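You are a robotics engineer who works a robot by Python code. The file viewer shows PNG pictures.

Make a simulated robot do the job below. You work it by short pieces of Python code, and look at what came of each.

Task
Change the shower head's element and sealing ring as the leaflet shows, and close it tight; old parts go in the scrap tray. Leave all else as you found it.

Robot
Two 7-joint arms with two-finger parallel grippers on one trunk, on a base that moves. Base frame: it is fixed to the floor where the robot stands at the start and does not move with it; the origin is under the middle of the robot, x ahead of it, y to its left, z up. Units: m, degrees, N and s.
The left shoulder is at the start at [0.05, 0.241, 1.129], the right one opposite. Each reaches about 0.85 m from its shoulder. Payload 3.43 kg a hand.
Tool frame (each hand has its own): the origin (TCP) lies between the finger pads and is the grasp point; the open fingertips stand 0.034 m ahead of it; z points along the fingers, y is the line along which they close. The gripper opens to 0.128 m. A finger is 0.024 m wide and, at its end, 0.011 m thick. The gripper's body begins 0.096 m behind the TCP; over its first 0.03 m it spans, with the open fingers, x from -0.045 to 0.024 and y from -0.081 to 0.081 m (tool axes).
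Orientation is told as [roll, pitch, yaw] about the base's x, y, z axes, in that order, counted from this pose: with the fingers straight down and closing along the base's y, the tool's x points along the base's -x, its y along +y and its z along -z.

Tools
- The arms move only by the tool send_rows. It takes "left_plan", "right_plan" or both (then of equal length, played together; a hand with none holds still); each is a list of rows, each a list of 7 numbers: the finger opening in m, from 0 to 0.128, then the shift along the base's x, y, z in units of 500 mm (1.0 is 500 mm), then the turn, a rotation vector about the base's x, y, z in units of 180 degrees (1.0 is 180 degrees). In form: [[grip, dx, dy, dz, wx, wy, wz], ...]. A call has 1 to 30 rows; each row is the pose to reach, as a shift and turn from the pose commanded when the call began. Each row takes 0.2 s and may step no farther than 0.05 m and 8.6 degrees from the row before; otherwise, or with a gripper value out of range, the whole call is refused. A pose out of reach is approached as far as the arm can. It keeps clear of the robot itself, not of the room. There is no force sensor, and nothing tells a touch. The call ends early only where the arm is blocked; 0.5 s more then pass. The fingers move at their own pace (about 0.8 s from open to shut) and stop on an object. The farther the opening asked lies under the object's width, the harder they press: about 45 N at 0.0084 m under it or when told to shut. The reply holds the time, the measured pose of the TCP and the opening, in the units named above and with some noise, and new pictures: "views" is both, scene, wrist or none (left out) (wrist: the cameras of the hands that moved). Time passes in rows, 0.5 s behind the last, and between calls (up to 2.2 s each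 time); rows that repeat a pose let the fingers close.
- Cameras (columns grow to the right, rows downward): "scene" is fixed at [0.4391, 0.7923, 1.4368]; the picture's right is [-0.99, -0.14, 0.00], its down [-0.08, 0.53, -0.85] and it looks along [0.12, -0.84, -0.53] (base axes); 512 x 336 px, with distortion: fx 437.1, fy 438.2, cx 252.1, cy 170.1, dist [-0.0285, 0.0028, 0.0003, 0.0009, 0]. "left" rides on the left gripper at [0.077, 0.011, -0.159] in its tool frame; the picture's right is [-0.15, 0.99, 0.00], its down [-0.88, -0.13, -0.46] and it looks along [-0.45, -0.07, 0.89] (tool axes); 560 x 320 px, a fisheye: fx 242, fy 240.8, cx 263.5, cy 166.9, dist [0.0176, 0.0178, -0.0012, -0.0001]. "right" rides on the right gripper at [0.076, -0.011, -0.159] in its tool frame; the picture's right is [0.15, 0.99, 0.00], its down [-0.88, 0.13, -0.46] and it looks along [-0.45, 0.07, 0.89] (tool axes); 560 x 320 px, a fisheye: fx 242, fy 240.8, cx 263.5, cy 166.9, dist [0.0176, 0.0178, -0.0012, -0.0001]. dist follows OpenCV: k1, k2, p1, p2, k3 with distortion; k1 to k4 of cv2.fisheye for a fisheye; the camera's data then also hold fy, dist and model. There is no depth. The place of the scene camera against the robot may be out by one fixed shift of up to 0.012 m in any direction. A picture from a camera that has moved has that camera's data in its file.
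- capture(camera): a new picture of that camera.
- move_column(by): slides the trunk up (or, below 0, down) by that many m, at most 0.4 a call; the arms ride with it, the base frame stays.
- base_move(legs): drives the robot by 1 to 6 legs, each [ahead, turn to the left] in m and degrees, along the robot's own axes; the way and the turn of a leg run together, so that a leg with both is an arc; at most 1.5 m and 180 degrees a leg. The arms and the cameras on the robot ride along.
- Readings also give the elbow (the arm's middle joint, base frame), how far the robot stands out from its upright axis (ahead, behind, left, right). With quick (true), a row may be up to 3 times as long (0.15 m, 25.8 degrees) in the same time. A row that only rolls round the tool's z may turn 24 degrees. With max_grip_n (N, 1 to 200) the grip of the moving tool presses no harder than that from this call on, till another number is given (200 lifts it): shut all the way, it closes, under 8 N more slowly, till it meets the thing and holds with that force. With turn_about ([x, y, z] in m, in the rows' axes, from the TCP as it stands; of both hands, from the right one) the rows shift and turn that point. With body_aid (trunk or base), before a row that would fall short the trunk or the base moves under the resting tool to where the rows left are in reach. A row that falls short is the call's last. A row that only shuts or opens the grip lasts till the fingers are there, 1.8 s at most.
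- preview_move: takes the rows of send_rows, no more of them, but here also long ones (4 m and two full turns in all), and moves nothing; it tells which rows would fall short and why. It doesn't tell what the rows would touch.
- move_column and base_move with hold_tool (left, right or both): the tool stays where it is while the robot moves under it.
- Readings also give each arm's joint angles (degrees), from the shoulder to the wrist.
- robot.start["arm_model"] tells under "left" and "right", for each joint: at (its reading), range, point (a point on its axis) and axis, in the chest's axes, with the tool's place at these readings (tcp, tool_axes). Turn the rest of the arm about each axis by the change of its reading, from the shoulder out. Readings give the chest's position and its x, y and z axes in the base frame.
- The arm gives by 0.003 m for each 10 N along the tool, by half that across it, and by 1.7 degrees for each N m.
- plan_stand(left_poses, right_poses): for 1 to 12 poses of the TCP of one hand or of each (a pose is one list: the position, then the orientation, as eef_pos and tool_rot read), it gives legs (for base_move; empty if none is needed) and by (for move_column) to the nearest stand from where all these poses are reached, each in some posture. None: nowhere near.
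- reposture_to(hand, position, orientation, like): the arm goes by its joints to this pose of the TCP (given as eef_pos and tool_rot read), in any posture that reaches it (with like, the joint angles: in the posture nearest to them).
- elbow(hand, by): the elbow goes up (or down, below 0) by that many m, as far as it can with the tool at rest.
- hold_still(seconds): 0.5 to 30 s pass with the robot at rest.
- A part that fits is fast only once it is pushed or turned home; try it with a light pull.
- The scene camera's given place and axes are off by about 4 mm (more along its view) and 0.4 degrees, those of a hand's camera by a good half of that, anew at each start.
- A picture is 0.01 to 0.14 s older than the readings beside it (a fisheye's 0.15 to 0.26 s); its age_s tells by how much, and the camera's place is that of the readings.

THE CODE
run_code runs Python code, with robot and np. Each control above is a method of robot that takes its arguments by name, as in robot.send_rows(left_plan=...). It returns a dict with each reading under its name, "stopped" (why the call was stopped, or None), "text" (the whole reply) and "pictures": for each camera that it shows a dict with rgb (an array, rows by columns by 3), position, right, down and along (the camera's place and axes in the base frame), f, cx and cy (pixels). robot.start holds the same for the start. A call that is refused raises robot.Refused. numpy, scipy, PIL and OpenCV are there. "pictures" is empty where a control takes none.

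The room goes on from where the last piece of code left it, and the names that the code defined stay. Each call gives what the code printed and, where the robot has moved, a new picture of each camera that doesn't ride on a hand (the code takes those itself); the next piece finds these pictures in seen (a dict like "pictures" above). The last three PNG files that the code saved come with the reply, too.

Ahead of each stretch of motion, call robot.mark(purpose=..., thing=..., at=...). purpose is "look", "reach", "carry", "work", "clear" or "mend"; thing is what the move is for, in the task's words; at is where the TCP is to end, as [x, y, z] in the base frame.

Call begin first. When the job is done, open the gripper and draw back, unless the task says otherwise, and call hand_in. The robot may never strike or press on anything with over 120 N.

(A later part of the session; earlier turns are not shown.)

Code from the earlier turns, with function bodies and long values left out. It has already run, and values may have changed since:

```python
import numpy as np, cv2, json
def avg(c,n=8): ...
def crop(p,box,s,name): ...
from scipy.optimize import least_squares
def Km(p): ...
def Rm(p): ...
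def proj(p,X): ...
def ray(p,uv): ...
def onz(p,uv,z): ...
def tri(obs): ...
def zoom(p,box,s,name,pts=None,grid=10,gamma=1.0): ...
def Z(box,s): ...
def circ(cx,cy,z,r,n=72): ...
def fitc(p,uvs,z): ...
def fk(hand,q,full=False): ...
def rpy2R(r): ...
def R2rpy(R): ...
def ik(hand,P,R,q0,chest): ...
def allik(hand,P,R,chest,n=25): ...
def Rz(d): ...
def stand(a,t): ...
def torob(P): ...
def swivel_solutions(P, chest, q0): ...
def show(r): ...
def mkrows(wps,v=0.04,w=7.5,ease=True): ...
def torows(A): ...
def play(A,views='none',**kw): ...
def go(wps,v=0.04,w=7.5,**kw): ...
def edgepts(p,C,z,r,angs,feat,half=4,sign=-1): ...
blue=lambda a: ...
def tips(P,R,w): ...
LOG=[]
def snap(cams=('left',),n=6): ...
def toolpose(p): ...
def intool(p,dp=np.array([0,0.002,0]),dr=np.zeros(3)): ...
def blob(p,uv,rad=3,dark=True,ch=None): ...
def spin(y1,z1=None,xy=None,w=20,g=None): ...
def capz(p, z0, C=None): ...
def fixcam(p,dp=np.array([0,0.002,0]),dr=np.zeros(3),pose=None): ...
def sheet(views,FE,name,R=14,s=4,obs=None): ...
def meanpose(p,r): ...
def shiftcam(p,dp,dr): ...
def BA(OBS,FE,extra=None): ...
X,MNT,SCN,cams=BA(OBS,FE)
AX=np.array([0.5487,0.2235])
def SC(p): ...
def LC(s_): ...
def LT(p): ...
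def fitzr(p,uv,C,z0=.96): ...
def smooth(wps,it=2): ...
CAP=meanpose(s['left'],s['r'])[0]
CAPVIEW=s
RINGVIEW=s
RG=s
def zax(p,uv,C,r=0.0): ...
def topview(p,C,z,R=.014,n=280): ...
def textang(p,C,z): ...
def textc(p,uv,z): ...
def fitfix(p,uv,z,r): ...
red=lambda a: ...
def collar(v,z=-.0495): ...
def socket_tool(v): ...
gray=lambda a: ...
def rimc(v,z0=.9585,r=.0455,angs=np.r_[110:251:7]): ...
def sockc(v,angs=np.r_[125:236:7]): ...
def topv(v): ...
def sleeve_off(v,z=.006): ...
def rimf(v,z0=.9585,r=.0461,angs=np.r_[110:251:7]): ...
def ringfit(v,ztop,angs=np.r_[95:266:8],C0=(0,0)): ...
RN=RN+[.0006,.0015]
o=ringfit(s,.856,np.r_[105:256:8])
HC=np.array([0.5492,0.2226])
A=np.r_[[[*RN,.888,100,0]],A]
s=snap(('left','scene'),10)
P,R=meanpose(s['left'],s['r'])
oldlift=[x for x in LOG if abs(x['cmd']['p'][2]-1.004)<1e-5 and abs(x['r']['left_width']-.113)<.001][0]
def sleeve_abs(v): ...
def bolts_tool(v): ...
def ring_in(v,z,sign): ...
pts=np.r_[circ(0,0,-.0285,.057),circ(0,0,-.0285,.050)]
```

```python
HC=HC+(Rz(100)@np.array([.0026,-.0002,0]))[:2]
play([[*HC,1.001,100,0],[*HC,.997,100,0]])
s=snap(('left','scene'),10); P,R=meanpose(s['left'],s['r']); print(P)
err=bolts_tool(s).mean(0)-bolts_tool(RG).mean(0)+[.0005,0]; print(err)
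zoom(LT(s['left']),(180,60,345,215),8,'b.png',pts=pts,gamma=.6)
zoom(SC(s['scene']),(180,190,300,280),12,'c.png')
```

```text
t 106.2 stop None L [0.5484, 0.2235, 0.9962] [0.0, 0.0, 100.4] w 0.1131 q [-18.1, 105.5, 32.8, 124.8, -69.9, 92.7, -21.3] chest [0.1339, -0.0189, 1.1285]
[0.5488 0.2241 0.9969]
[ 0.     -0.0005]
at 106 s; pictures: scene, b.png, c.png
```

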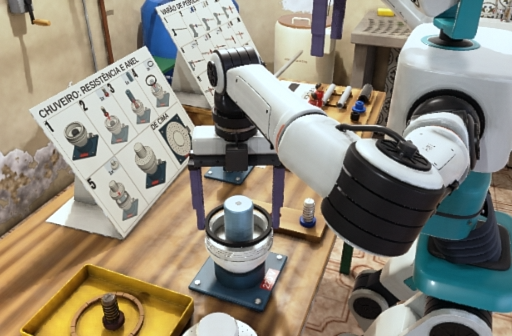

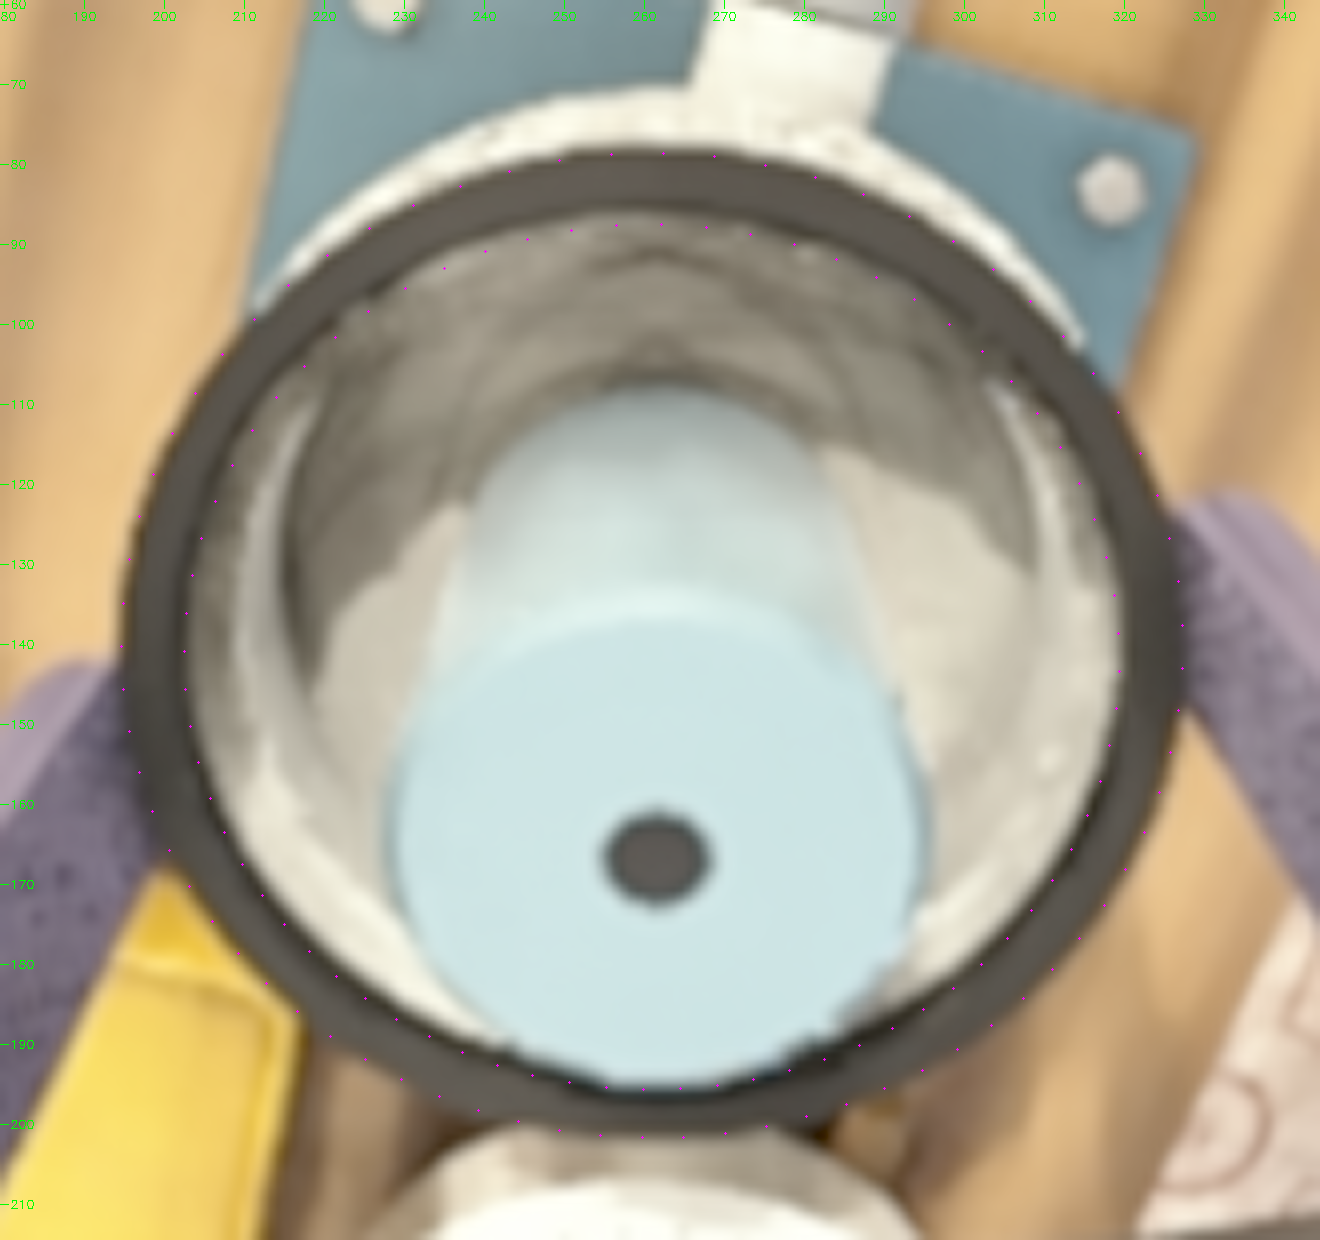

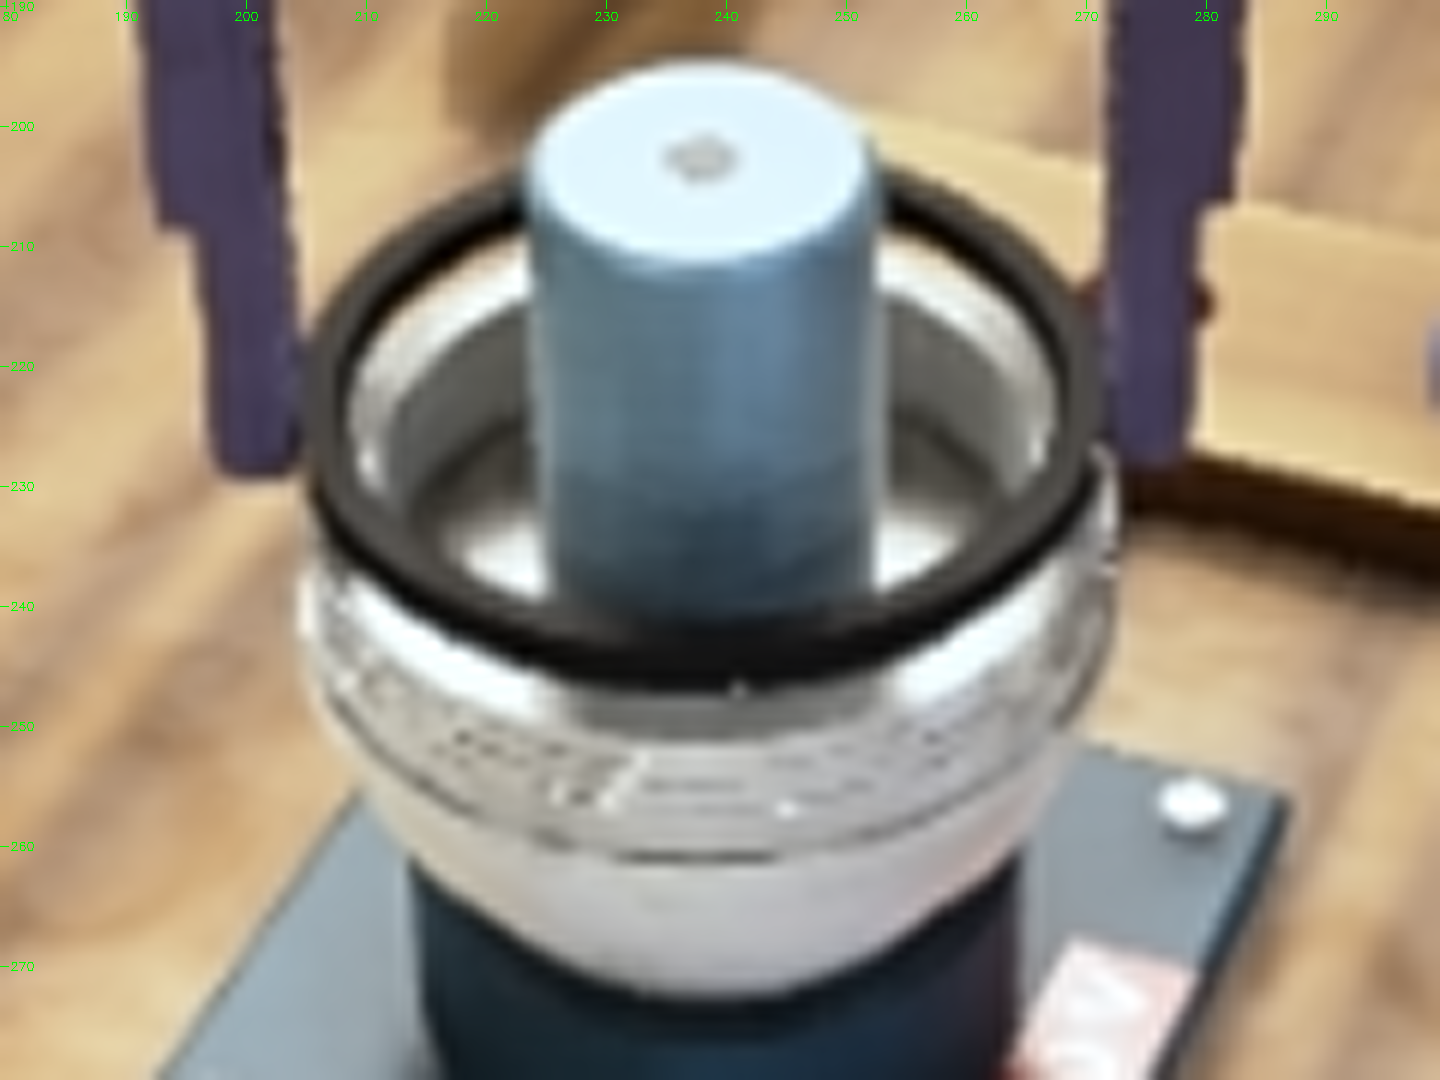

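```python
robot.mark(purpose='work',thing='seat the new sealing ring',at=[*AX,0.989])
HC=HC+[.0002,0]
play([[*HC,z,100,0] for z in [.994,.991,.988,.986]])
s=snap(('left','scene','right'),10); P,R=meanpose(s['left'],s['r']); print(P)
err=bolts_tool(s).mean(0)-bolts_tool(RG).mean(0)+[.0005,0]; print(err)
zoom(LT(s['left']),(180,60,345,215),8,'b.png',pts=pts,gamma=.6)
zoom(SC(s['scene']),(180,190,300,280),12,'c.png')
zoom(SC(RG['scene']),(180,190,300,280),12,'a.png')
```

```text
t 107.2 stop None L [0.5478, 0.2233, 0.9888] [0.0, 0.0, 100.3] w 0.1131 q [-18.7, 104.9, 32.0, 125.4, -71.0, 91.8, -21.3] chest [0.1329, -0.0209, 1.1282]
[0.5477 0.2239 0.9893]
[ 0.0004 -0.0011]
at 107 s; pictures: scene, b.png, c.png, a.png
```

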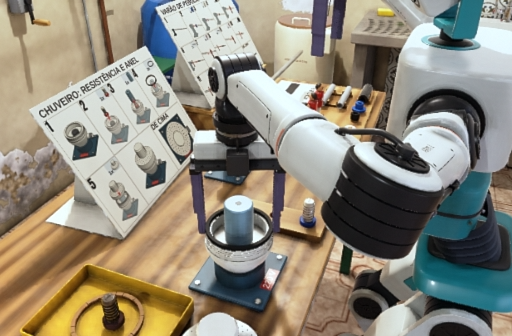

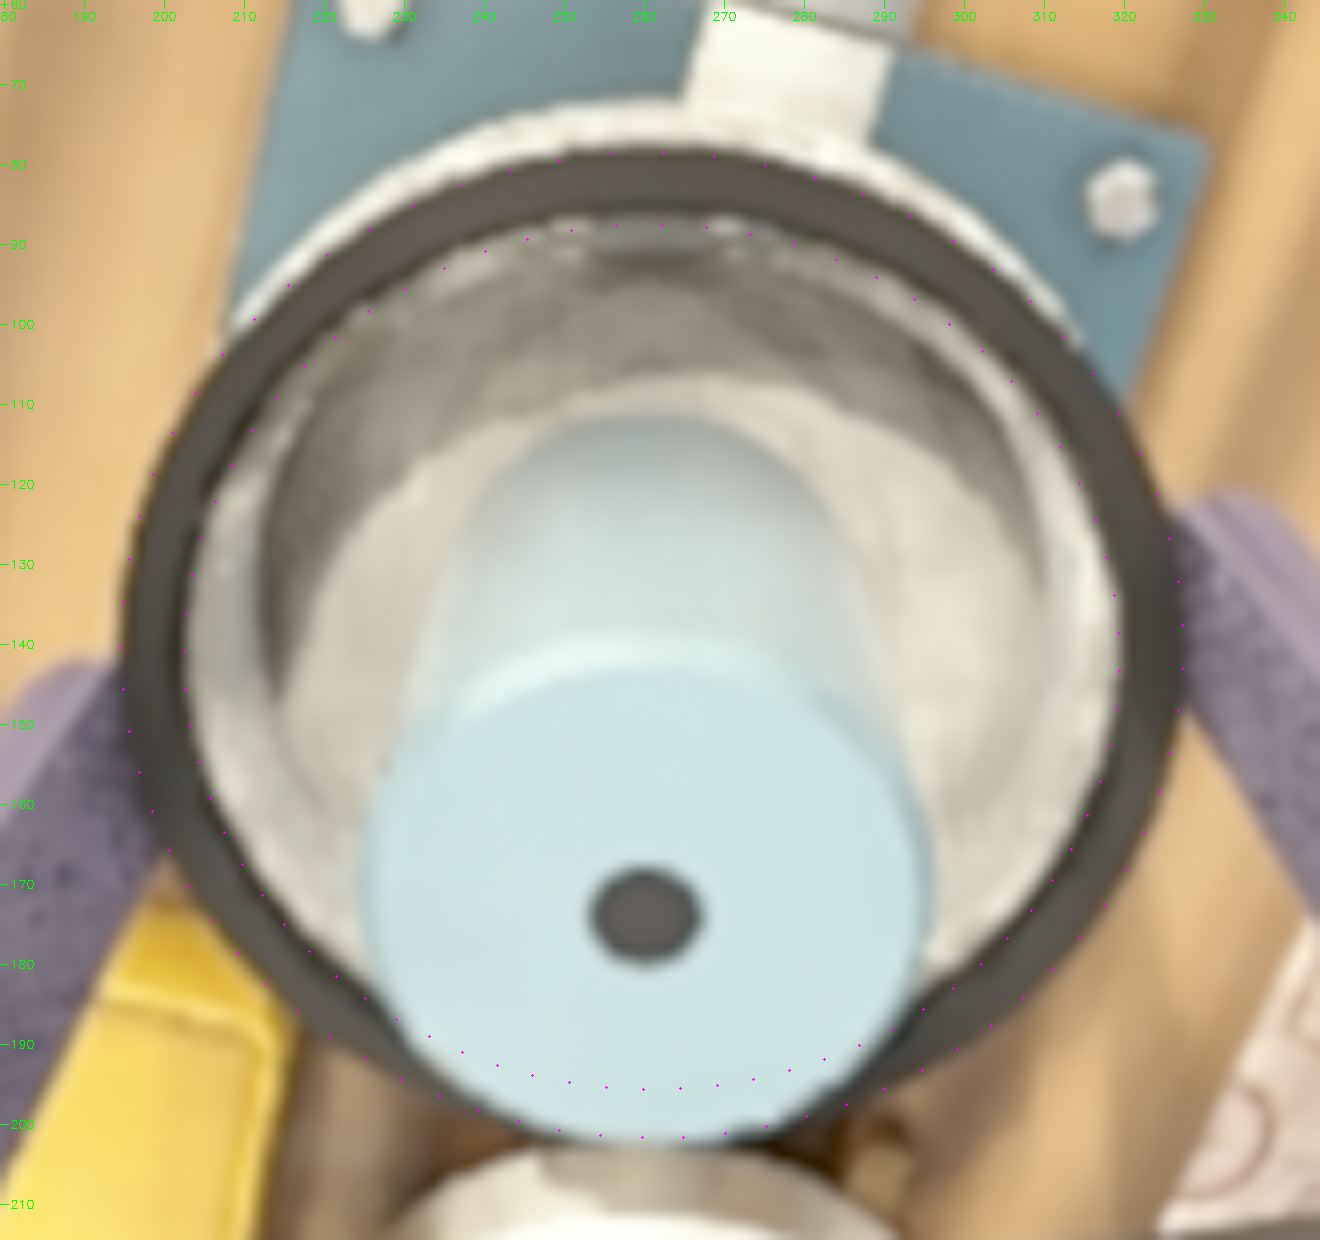

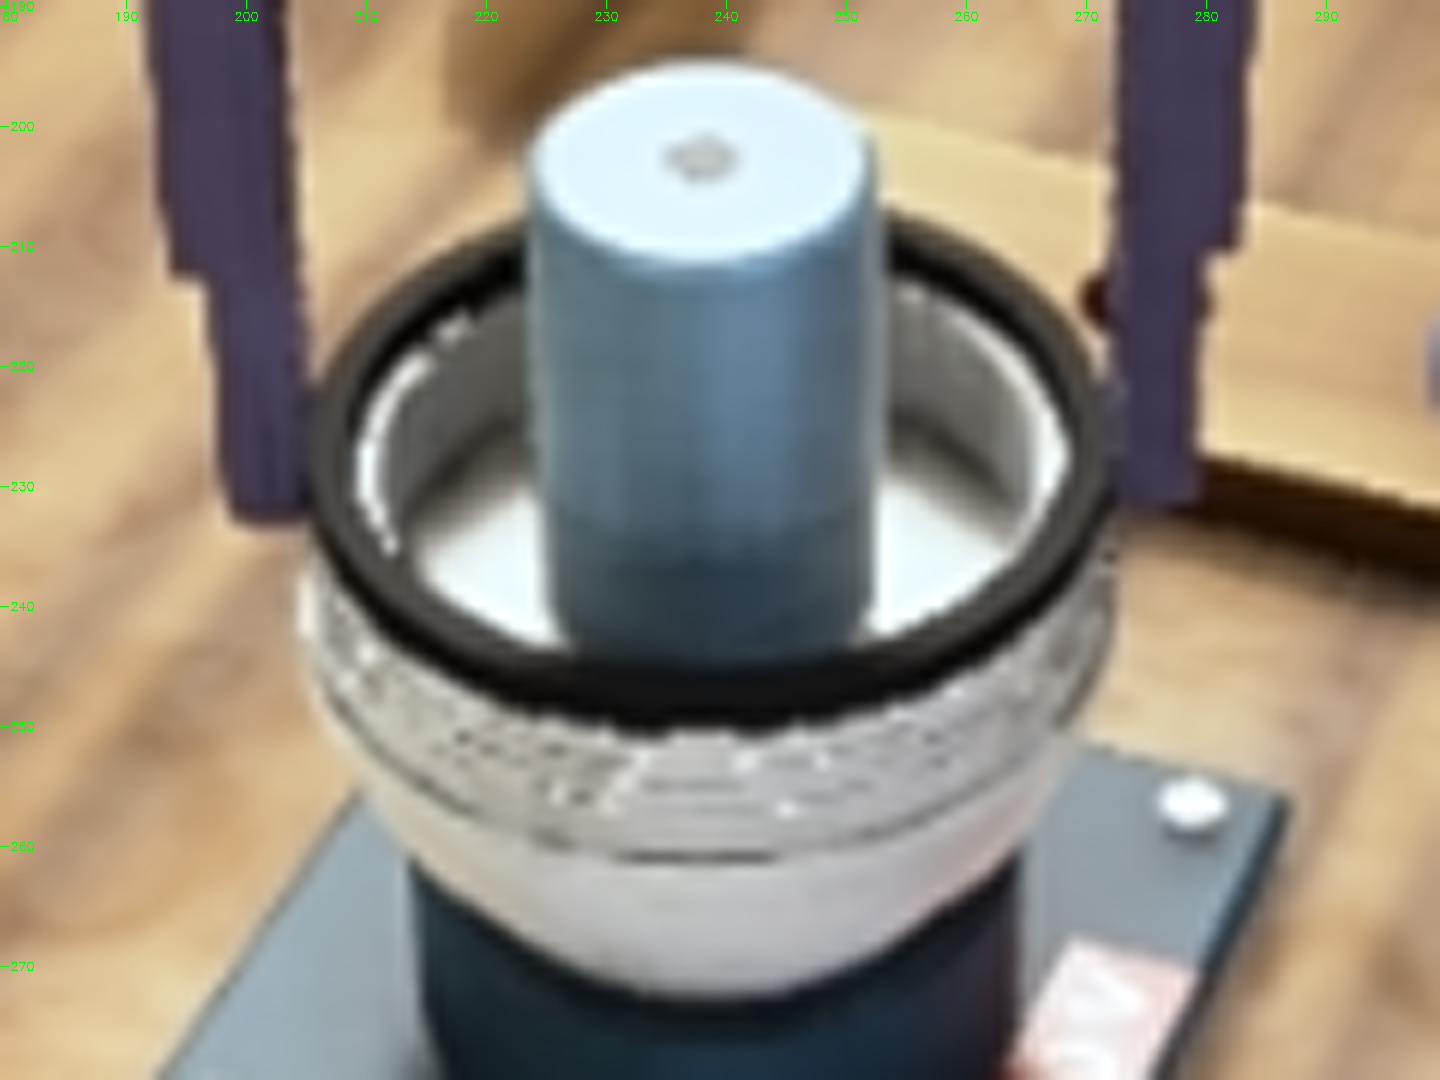

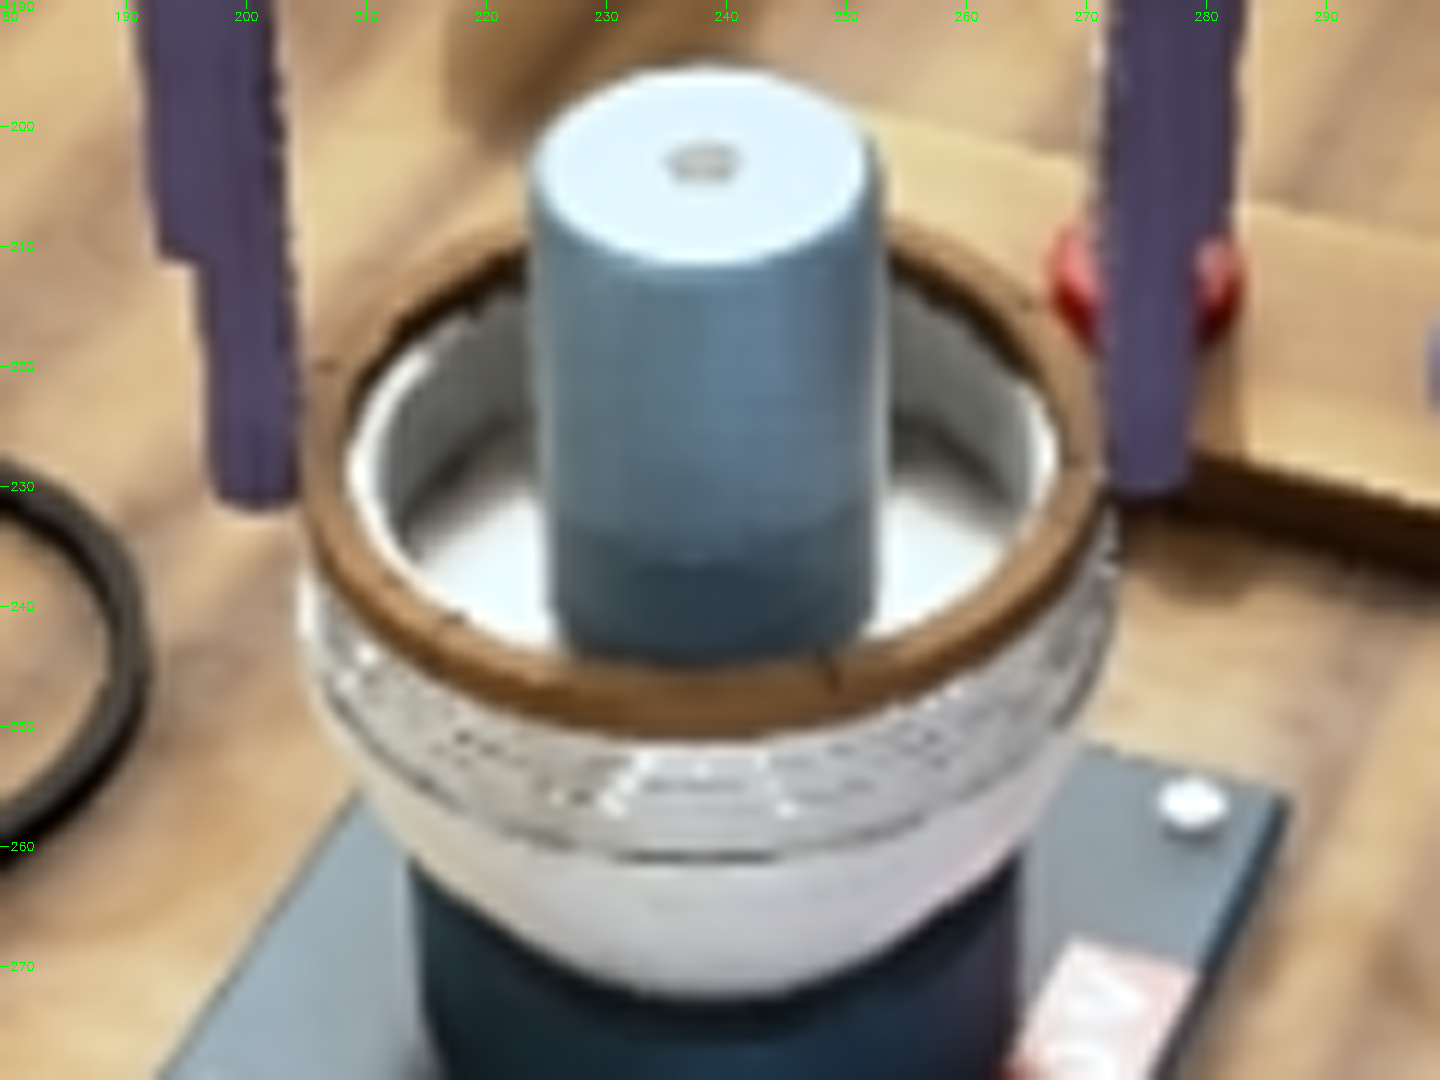

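```python
play([[*HC,.9888,100,0],[*HC,.9888,100,.128]],max_grip_n=200)
s=snap(('left','scene','right'),16); P,R=meanpose(s['left'],s['r']); print(P); RSET=s
def ring_scene(v):
    sc=SC(v['scene']); bl=lambda a:a[...,2]
    f=edgepts(sc,AX,.957,.057,np.r_[50:151:5],bl,3,+1)
    i=edgepts(sc,AX,.9635,.050,np.r_[35:66:5,135:166:5],bl,2.5,-1)
    return fitfix2(sc,f,.957,.057),fitfix2(sc,i,.9635,.05)
def fitfix2(p,uv,z,r):
    Xp=onz(p,uv,z)[:,:2]; f=least_squares(lambda c_:np.linalg.norm(Xp-c_,axis=1)-r,AX); return f.x,np.std(f.fun).round(4)
print('new',ring_scene(s)); print('old',ring_scene(RINGVIEW))
zoom(LT(s['left']),(180,60,345,215),8,'b.png',gamma=.6)
zoom(SC(s['scene']),(195,190,285,270),12,'c.png',gamma=.7)
zoom(s['right'],(400,105,470,175),12,'a.png',gamma=.8)
```

```text
t 108.1 stop None L [0.5491, 0.2239, 0.9876] [0.0, 0.0, 100.3] w 0.128 q [-18.6, 104.8, 31.8, 125.4, -71.2, 91.9, -21.3] chest [0.1333, -0.0193, 1.1279]
[0.5487 0.2248 0.988 ]
new ((array([0.549 , 0.2232]), np.float64(0.0005)), (array([0.5484, 0.2245]), np.float64(0.0004)))
old ((array([0.5487, 0.2243]), np.float64(0.0002)), (array([0.5483, 0.2254]), np.float64(0.0005)))
at 108 s; pictures: scene, b.png, c.png, a.png
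```

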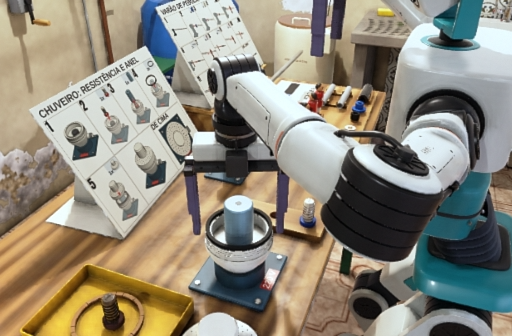

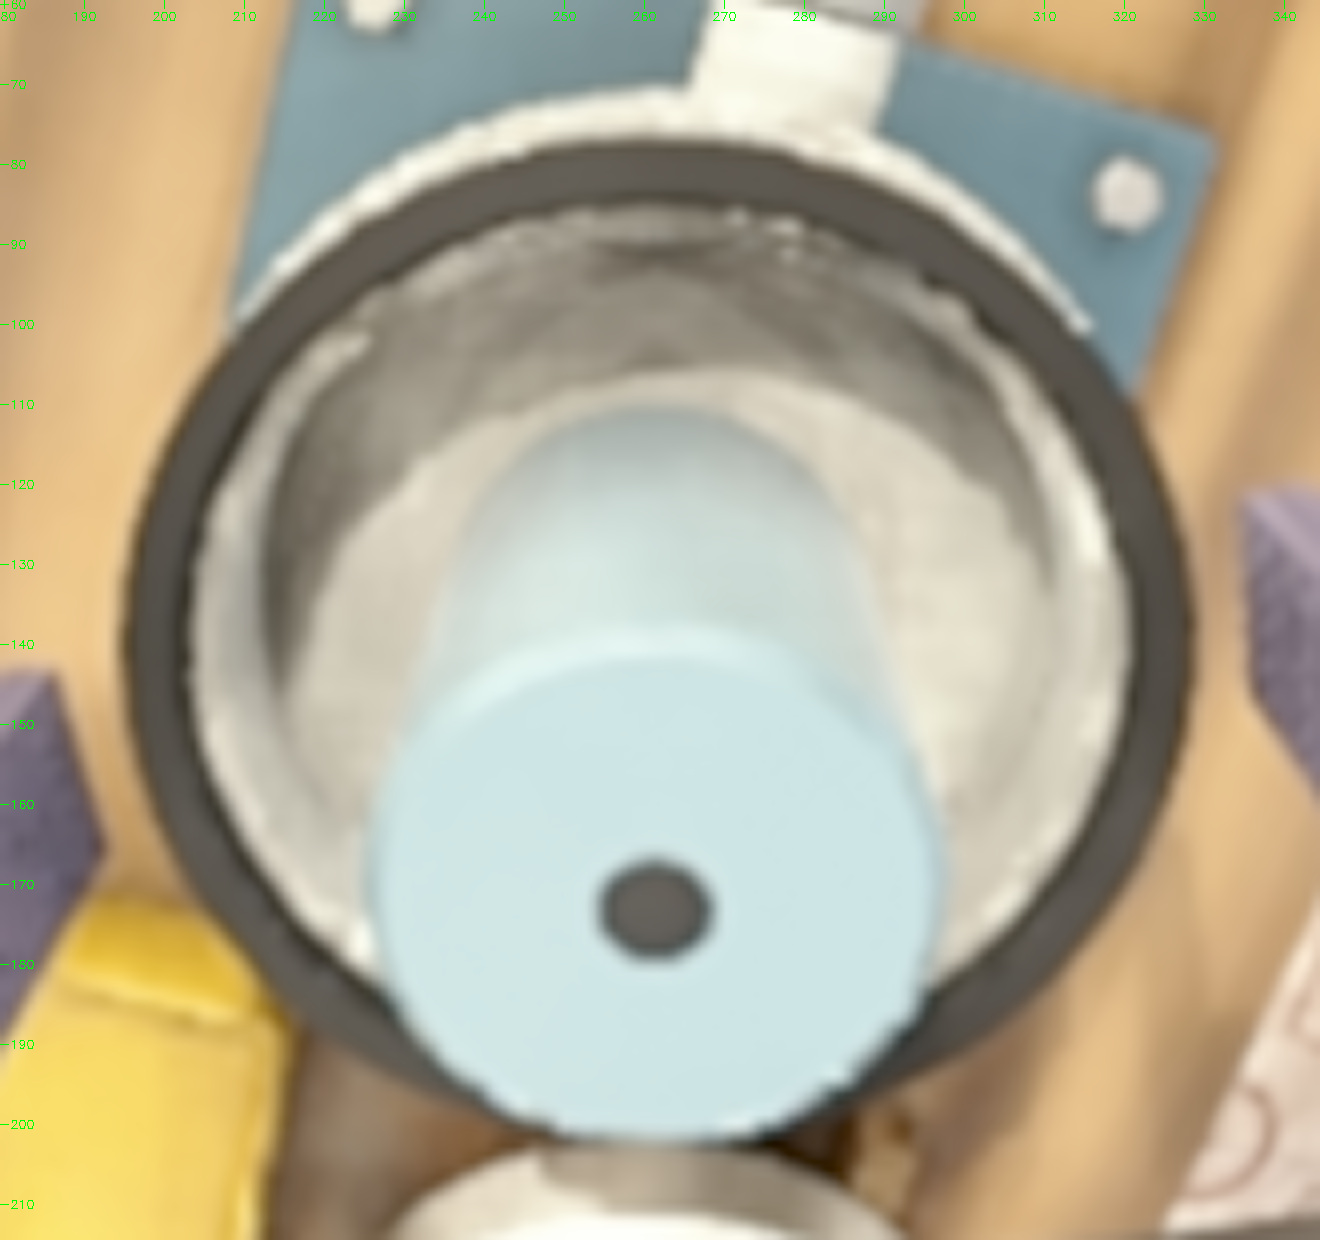

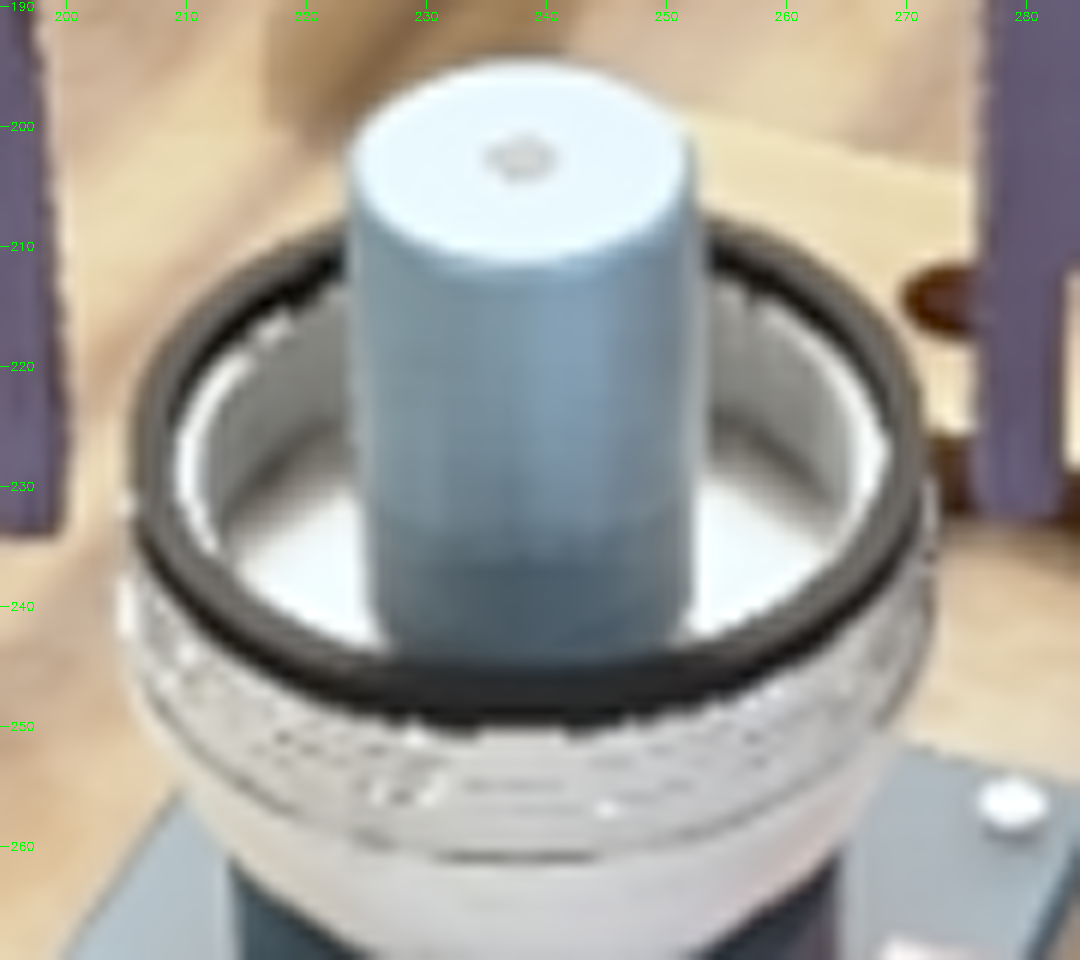

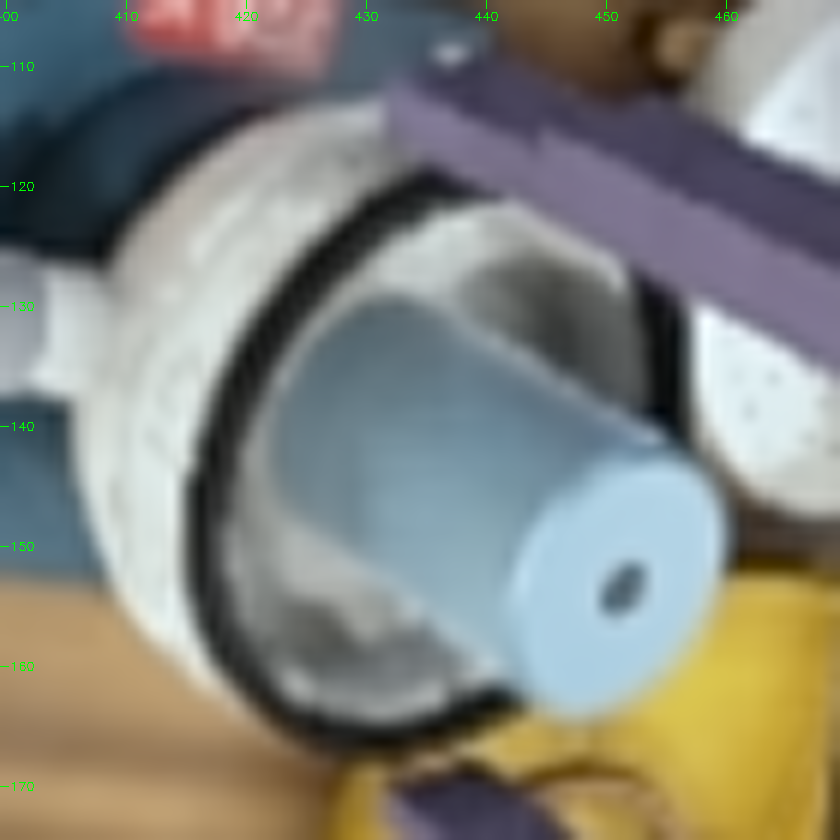

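```python
robot.mark(purpose='reach',thing='shower head cap',at=[*CAP[:2],0.928])
CP=CAP[:2]+[.001,-.0003]
wp=[([*HC,1.075],112,.085),([.549,.33,1.075],150,.085),([*CP,1.03],178,.085),([*CP,.945],196,.085)]
A=mkrows(smooth(wp),v=.04,w=8.0)
A[:,4]=np.where(A[:,2]>1.03,.085,np.where(np.arange(len(A))<4,.128,.085))
print(A.round(3)); t=robot.preview_move(left_plan=torows(A))['text']; print(t)
if t.startswith('every'):
    play(A)
    s=snap(('left','scene'),8); P,R=meanpose(s['left'],s['r']); print(P)
    zoom(LT(s['left']),(170,50,350,220),6,'a.png',gamma=2,pts=np.r_[circ(0,0,.887-P[2],.0617),circ(0,0,.94-P[2],.027)])
    zoom(SC(s['scene']),(170,170,320,336),6,'c.png')
```

```text
[[  0.549   0.225   1.006 102.33    0.128]
 [  0.549   0.225   1.037 106.732   0.085]
 [  0.549   0.236   1.062 114.164   0.085]
 [  0.549   0.253   1.072 121.603   0.085]
 [  0.549   0.272   1.075 129.043   0.085]
 [  0.549   0.293   1.075 136.483   0.085]
 [  0.549   0.314   1.072 143.922   0.085]
 [  0.549   0.335   1.068 151.362   0.085]
 [  0.548   0.356   1.06  158.802   0.085]
 [  0.548   0.378   1.049 166.241   0.085]
 [  0.548   0.397   1.034 173.681   0.085]
 [  0.547   0.409   1.011 181.121   0.085]
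 [  0.547   0.413   0.98  188.56    0.085]
 [  0.547   0.413   0.956 193.768   0.085]
 [  0.547   0.413   0.945 196.      0.085]]
every row is in reach
t 111.8 stop None L [0.5456, 0.4118, 0.9445] [-0.2, 0.2, -163.9] w 0.0847 q [40.8, 116.7, -47.8, 113.4, -73.3, 78.9, 35.3] chest [0.1337, -0.0193, 1.1302]
[0.5462 0.4122 0.9456]
at 112 s; pictures: scene, a.png, c.png
```

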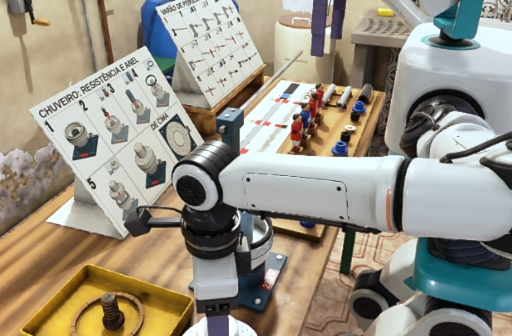

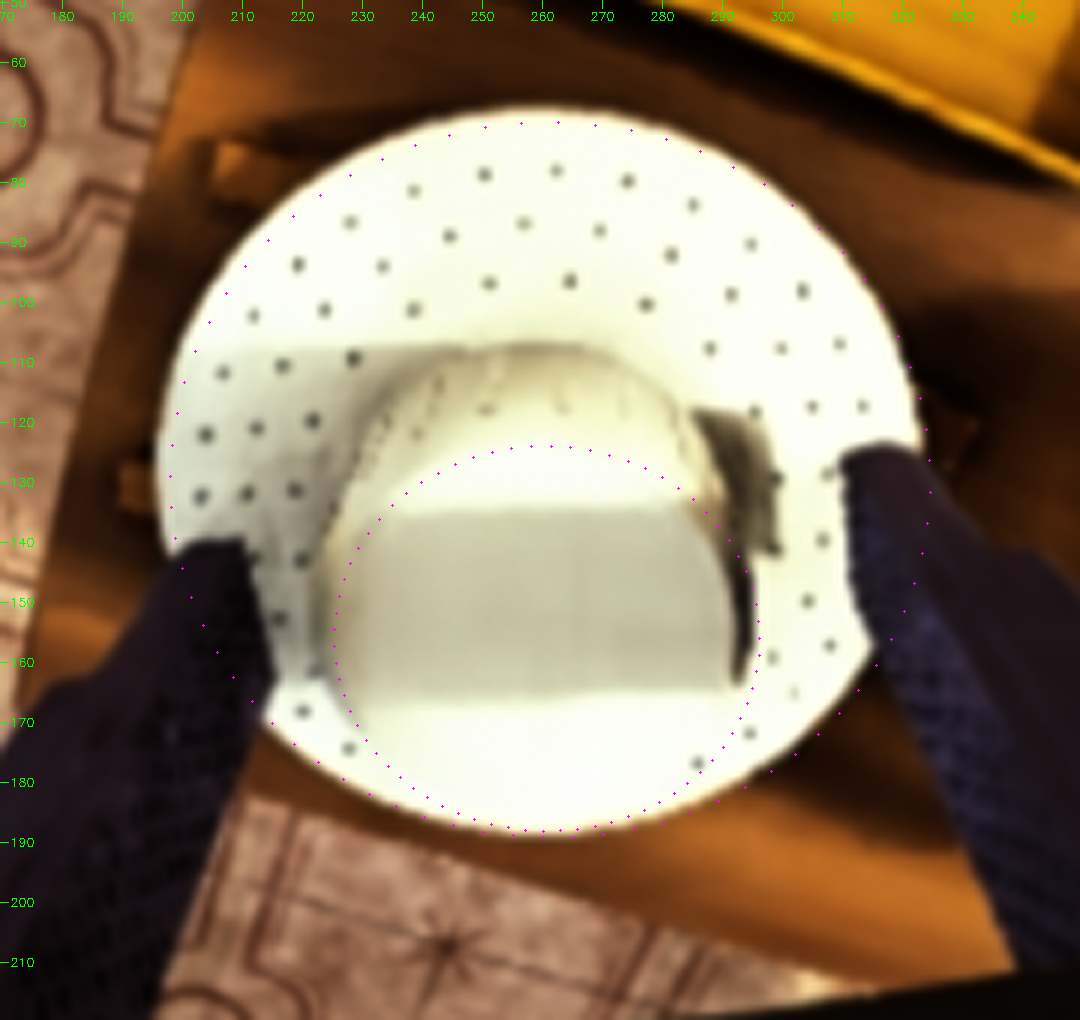

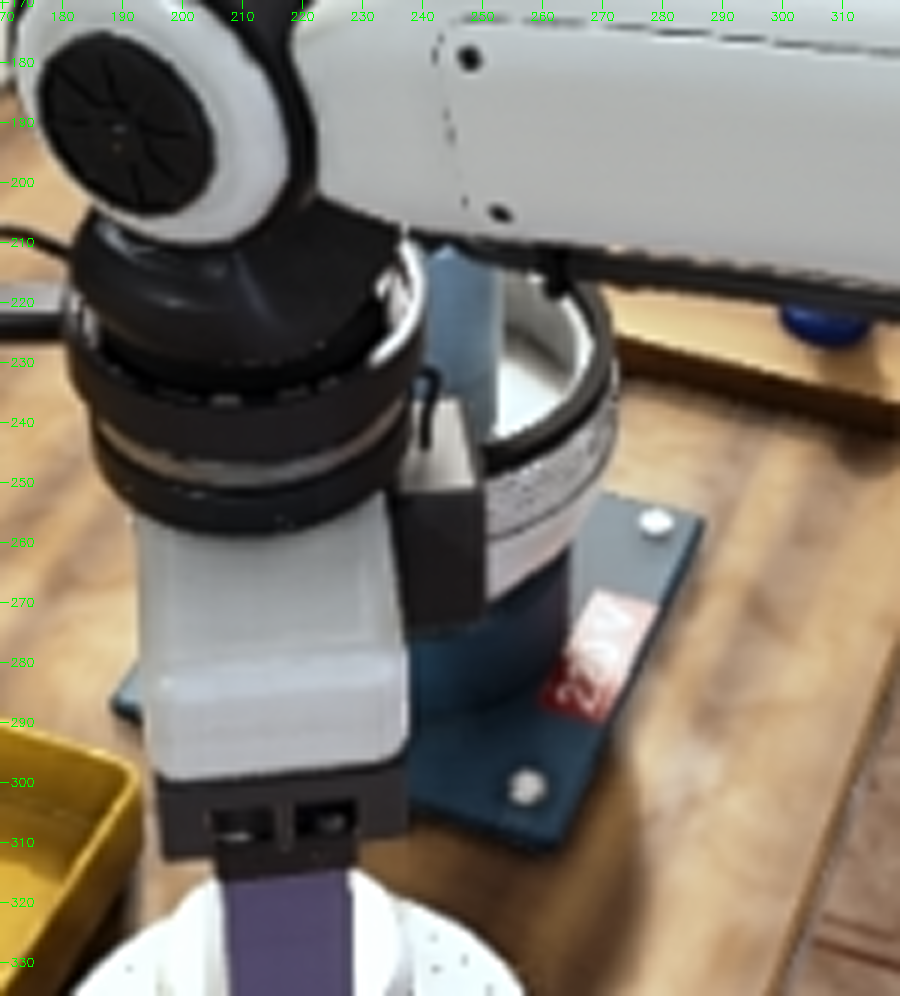

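```python
from scipy.ndimage import gaussian_filter, minimum_filter
def holes(v,z):
    l=LT(v['left']); a=v['left']['rgb'].mean(2); dog=gaussian_filter(a,.9)-gaussian_filter(a,2.2)
    m=(dog==minimum_filter(dog,5))&(dog<-2.5); yy,xx=np.nonzero(m); uv=np.c_[xx,yy].astype(float)
    k=(xx>170)&(xx<350)&(yy>50)&(yy<200); uv=uv[k]
    Xp=onz(l,uv,z)[:,:2]; r=np.linalg.norm(Xp,axis=1); an=np.degrees(np.arctan2(Xp[:,1],Xp[:,0]))%360
    k=(r>.0335)&(r<.0575)&(an>112)&(an<245)
    uv=np.array([blob(v['left'],u,2) for u in uv[k]]); return l,uv
def capfit(v,z,NS=None):
    l,uv=holes(v,z); Xp=onz(l,uv,z)[:,:2]; RR=np.array([.053,.045,.037])
    best=None
    for c0 in [(0,0),(.002,0),(-.002,0),(0,.002),(0,-.002)]:
        def f(x):
            r=np.linalg.norm(Xp-x[:2],axis=1); dd=r[:,None]-RR*x[2]; return np.r_[dd[np.arange(len(r)),np.abs(dd).argmin(1)],(x[2]-1)*.05]
        o=least_squares(f,[*c0,1],loss='cauchy',f_scale=.0003,x_scale=[1e-3,1e-3,1e-2])
        if best is None or o.cost<best.cost: best=o
    x=best.x; r=np.linalg.norm(Xp-x[:2],axis=1); ri=np.abs(r[:,None]-RR*x[2]).argmin(1); ok=np.abs(best.fun[:-1])<.0008
    an=np.arctan2(*(Xp-x[:2]).T[::-1]); Xp,ri,an=Xp[ok],ri[ok],an[ok]
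    if NS is None:
        return x,[[(n,abs(np.exp(1j*n*an[ri==i]).mean()).round(2)) for n in range(18,35) if abs(np.exp(1j*n*an[ri==i]).mean())>.85] for i in range(3)]
    ph=np.array([np.angle(np.exp(1j*n*an[ri==i]).mean())/n for i,n in enumerate(NS)]); N=np.array(NS)[ri]
    kk=np.round((an-ph[ri])*N/2/np.pi)
    def g(y):
        t=y[3:6][ri]+kk*2*np.pi/N; return (np.c_[np.cos(t),np.sin(t)]*(RR[ri]*y[2])[:,None]+y[:2]-Xp).ravel()
    o=least_squares(g,np.r_[x,ph],loss='soft_l1',f_scale=.0002)
    return o.x[:2],o.x[2],np.degrees(o.x[3:]),np.std(o.fun).round(5),len(Xp)
print(capfit(s,.887-P[2])); print(capfit(LOG[0],-.0415)); print(capfit(LOG[2],-.043))
```

```text
(array([ 0.0002, -0.002 ,  1.0364]), [[(32, np.float64(0.98)), (33, np.float64(0.9))], [(26, np.float64(1.0))], [(19, np.float64(0.92)), (20, np.float64(0.97))]])
(array([0.0014, 0.003 , 1.0403]), [[(32, np.float64(0.97)), (33, np.float64(0.93))], [(25, np.float64(0.86)), (26, np.float64(1.0))], [(19, np.float64(0.94)), (20, np.float64(0.96))]])
(array([ 0.0025, -0.0001,  1.0432]), [[(32, np.float64(0.97)), (33, np.float64(0.93))], [(26, np.float64(1.0))], [(19, np.float64(0.95)), (20, np.float64(0.94))]])
at 112 s; pictures: none, as the robot has not moved
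```

```python
NS=(32,26,20)
def capang(ph):
    # angle (deg, mod 180) at which all three rings line up
    t=np.arange(0,180,.05); sc_=sum(np.cos(np.radians(n*(t-p_))) for n,p_ in zip(NS,ph)); return t[sc_.argmax()],sc_.max().round(2)
def capinfo(v,zplate):
    P,R=meanpose(v['left'],v['r']); o=capfit(v,zplate-P[2],NS); yaw=R2rpy(R)[2]; an,q=capang(o[2])
    return dict(c=o[0],scale=o[1].round(4),rel=round(an,1),q=q,abs=round((an+yaw)%180,1),world=P[:2]+(Rz(yaw)@np.r_[o[0],0])[:2],res=o[3],n=o[4])
for i,z in [(0,.967),(1,.968),(2,.9706),(3,.9707),(4,.9707),(5,.9725),(6,.9744),(7,.9744)]:
    print(i,LOG[i]['cmd']['yaw'],capinfo(LOG[i],z))
print('rest',capinfo(CAPVIEW,.885)); print('now',capinfo(s,.885))
```

```text
0 -36.0 {'c': array([0.0014, 0.0031]), 'scale': np.float64(1.0414), 'rel': np.float64(112.9), 'q': np.float64(2.99), 'abs': np.float64(76.7), 'world': array([0.5498, 0.2231]), 'res': np.float64(0.00029), 'n': 27}
1 54.0 {'c': array([ 0.0026, -0.0001]), 'scale': np.float64(1.0459), 'rel': np.float64(112.8), 'q': np.float64(2.99), 'abs': np.float64(166.7), 'world': array([0.5485, 0.2246]), 'res': np.float64(0.00032), 'n': 27}
2 284.0 {'c': array([ 0.0027, -0.0001]), 'scale': np.float64(1.0462), 'rel': np.float64(112.8), 'q': np.float64(2.99), 'abs': np.float64(36.9), 'world': array([0.5492, 0.2211]), 'res': np.float64(0.00032), 'n': 27}
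3 298.0 {'c': array([ 0.0026, -0.0001]), 'scale': np.float64(1.0442), 'rel': np.float64(112.8), 'q': np.float64(2.99), 'abs': np.float64(50.9), 'world': array([0.5493, 0.2214]), 'res': np.float64(0.00066), 'n': 28}
4 -36.0 {'c': array([0.004 , 0.0004]), 'scale': np.float64(1.0468), 'rel': np.float64(85.4), 'q': np.float64(3.0), 'abs': np.float64(49.2), 'world': array([0.5505, 0.2225]), 'res': np.float64(0.00084), 'n': 28}
5 130.0 {'c': array([ 0.0036, -0.0001]), 'scale': np.float64(1.0457), 'rel': np.float64(87.0), 'q': np.float64(3.0), 'abs': np.float64(37.3), 'world': array([0.5479, 0.2249]), 'res': np.float64(0.00031), 'n': 27}
6 298.0 {'c': array([ 0.0036, -0.    ]), 'scale': np.float64(1.0439), 'rel': np.float64(87.0), 'q': np.float64(3.0), 'abs': np.float64(25.1), 'world': array([0.5494, 0.2225]), 'res': np.float64(0.00032), 'n': 27}
7 -36.0 {'c': array([0.0023, 0.0003]), 'scale': np.float64(1.0405), 'rel': np.float64(60.2), 'q': np.float64(2.98), 'abs': np.float64(24.2), 'world': array([0.5498, 0.2225]), 'res': np.float64(0.00035), 'n': 28}
rest {'c': array([ 0.0025, -0.0001]), 'scale': np.float64(1.0482), 'rel': np.float64(61.4), 'q': np.float64(3.0), 'abs': np.float64(161.6), 'world': array([0.5459, 0.4155]), 'res': np.float64(0.0003), 'n': 28}
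now {'c': array([ 0.0009, -0.0022]), 'scale': np.float64(1.0472), 'rel': np.float64(145.7), 'q': np.float64(2.99), 'abs': np.float64(161.7), 'world': array([0.5448, 0.414 ]), 'res': np.float64(0.00027), 'n': 29}
at 112 s; pictures: none, as the robot has not moved
```

```python
CP=CP+(Rz(196)@np.array([-.0006,-.0021,0]))[:2]; print(CP)
play(np.r_[mkrows([([*CP,.9285],200,.085)],v=.012),[[*CP,.9285,200,0.0]]])
s=snap(('left',),8); P,R=meanpose(s['left'],s['r']); print(P); print(capinfo(s,.885)); CAPG=s; ZP=.885-P[2]
HC=np.array([0.5495,0.2235])
robot.mark(purpose='carry',thing='shower head cap onto the head',at=[*AX,1.018])
wp=[([*CP,1.05],225,0),([.548,.35,1.112],250,0),([*HC,1.115],283,0),([*HC,1.075],292,0)]
A=mkrows(smooth(wp),v=.036,w=8.0); A=np.r_[[[*CP,.934,200,0]],A]
print(A.round(3)); t=robot.preview_move(left_plan=torows(A))['text']; print(t)
```

```text
[0.5472 0.4149]
t 113.7 stop None L [0.5482, 0.4153, 0.9286] [0.0, 0.0, -160.0] w 0.0565 q [39.9, 116.3, -50.0, 113.0, -74.0, 76.2, 38.8] chest [0.1337, -0.0193, 1.1302]
[0.5479 0.415  0.9288]
{'c': array([ 0.0024, -0.    ]), 'scale': np.float64(1.0401), 'rel': np.float64(141.5), 'q': np.float64(2.99), 'abs': np.float64(161.6), 'world': array([0.5456, 0.4142]), 'res': np.float64(0.00028), 'n': 28}
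[[  0.547   0.415   0.934 200.      0.   ]
 [  0.547   0.415   0.944 203.155   0.   ]
 [  0.547   0.415   0.973 209.113   0.   ]
 [  0.547   0.414   1.007 216.289   0.   ]
 [  0.547   0.408   1.038 223.86    0.   ]
 [  0.547   0.396   1.064 231.431   0.   ]
 [  0.548   0.379   1.085 239.002   0.   ]
 [  0.548   0.357   1.099 246.573   0.   ]
 [  0.548   0.332   1.108 254.144   0.   ]
 [  0.549   0.305   1.113 261.715   0.   ]
 [  0.549   0.276   1.114 269.287   0.   ]
 [  0.549   0.249   1.112 276.858   0.   ]
 [  0.549   0.228   1.103 284.429   0.   ]
 [  0.55    0.224   1.085 289.729   0.   ]
 [  0.55    0.224   1.075 292.      0.   ]]
every row is in reach
at 114 s; pictures: scene
```

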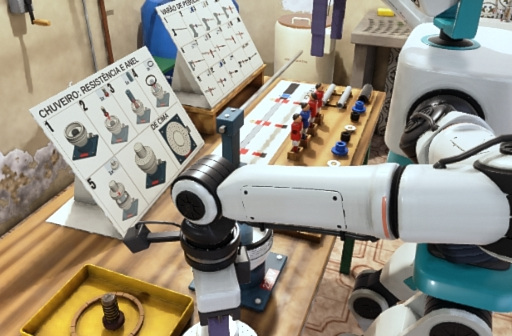

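```python
play(A)
s=snap(('left','scene','right'),10); P,R=meanpose(s['left'],s['r']); print(P)
ci=capinfo(s,P[2]+ZP); print(ci)
def axis_tool(v,ks):
    P,R=meanpose(v['left'],v['r']); l=LT(v['left']); lc=LC(v); yaw=R2rpy(R)[2]; out=[]
    for k in ks:
        uv=blob(v['left'],proj(lc,X[k])[0],5,dark=False); out.append(onz(l,uv,X[k][2]-P[2])[0,:2]+(Rz(-yaw)@np.r_[AX-X[k][:2],0])[:2])
    return np.array(out)
print('now',axis_tool(s,['b2']))
for i,z in [(2,.9706),(3,.9707),(6,.9744)]: print(i,axis_tool(LOG[i],['b2']),capinfo(LOG[i],z)['c'])
zoom(LC(s),(170,30,360,220),6,'a.png',pts=np.array([X[k] for k in ['b1','b2','b3','b4']]))
zoom(SC(s['scene']),(185,140,295,280),8,'c.png',pts=np.r_[circ(*AX,P[2]+ZP,.0622),circ(*AX,P[2]-.066,.0622)])
```

```text
t 117.1 stop None L [0.5496, 0.2234, 1.074] [-0.2, -0.2, -68.1] w 0.0565 q [4.3, 133.6, 7.7, 117.4, -45.5, 80.4, 153.2] chest [0.1338, -0.0189, 1.1282]
[0.5498 0.2235 1.0741]
{'c': array([ 0.0024, -0.    ]), 'scale': np.float64(1.0386), 'rel': np.float64(141.6), 'q': np.float64(3.0), 'abs': np.float64(73.5), 'world': array([0.5507, 0.2213]), 'res': np.float64(0.00059), 'n': 29}
now [[-0.0017 -0.0007]]
2 [[-0.0003 -0.0018]] [ 0.0027 -0.0001]
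3 [[ 0.0006 -0.0016]] [ 0.0026 -0.0001]
6 [[ 0.0012 -0.0004]] [ 0.0036 -0.    ]
at 117 s; pictures: scene, a.png, c.png
```

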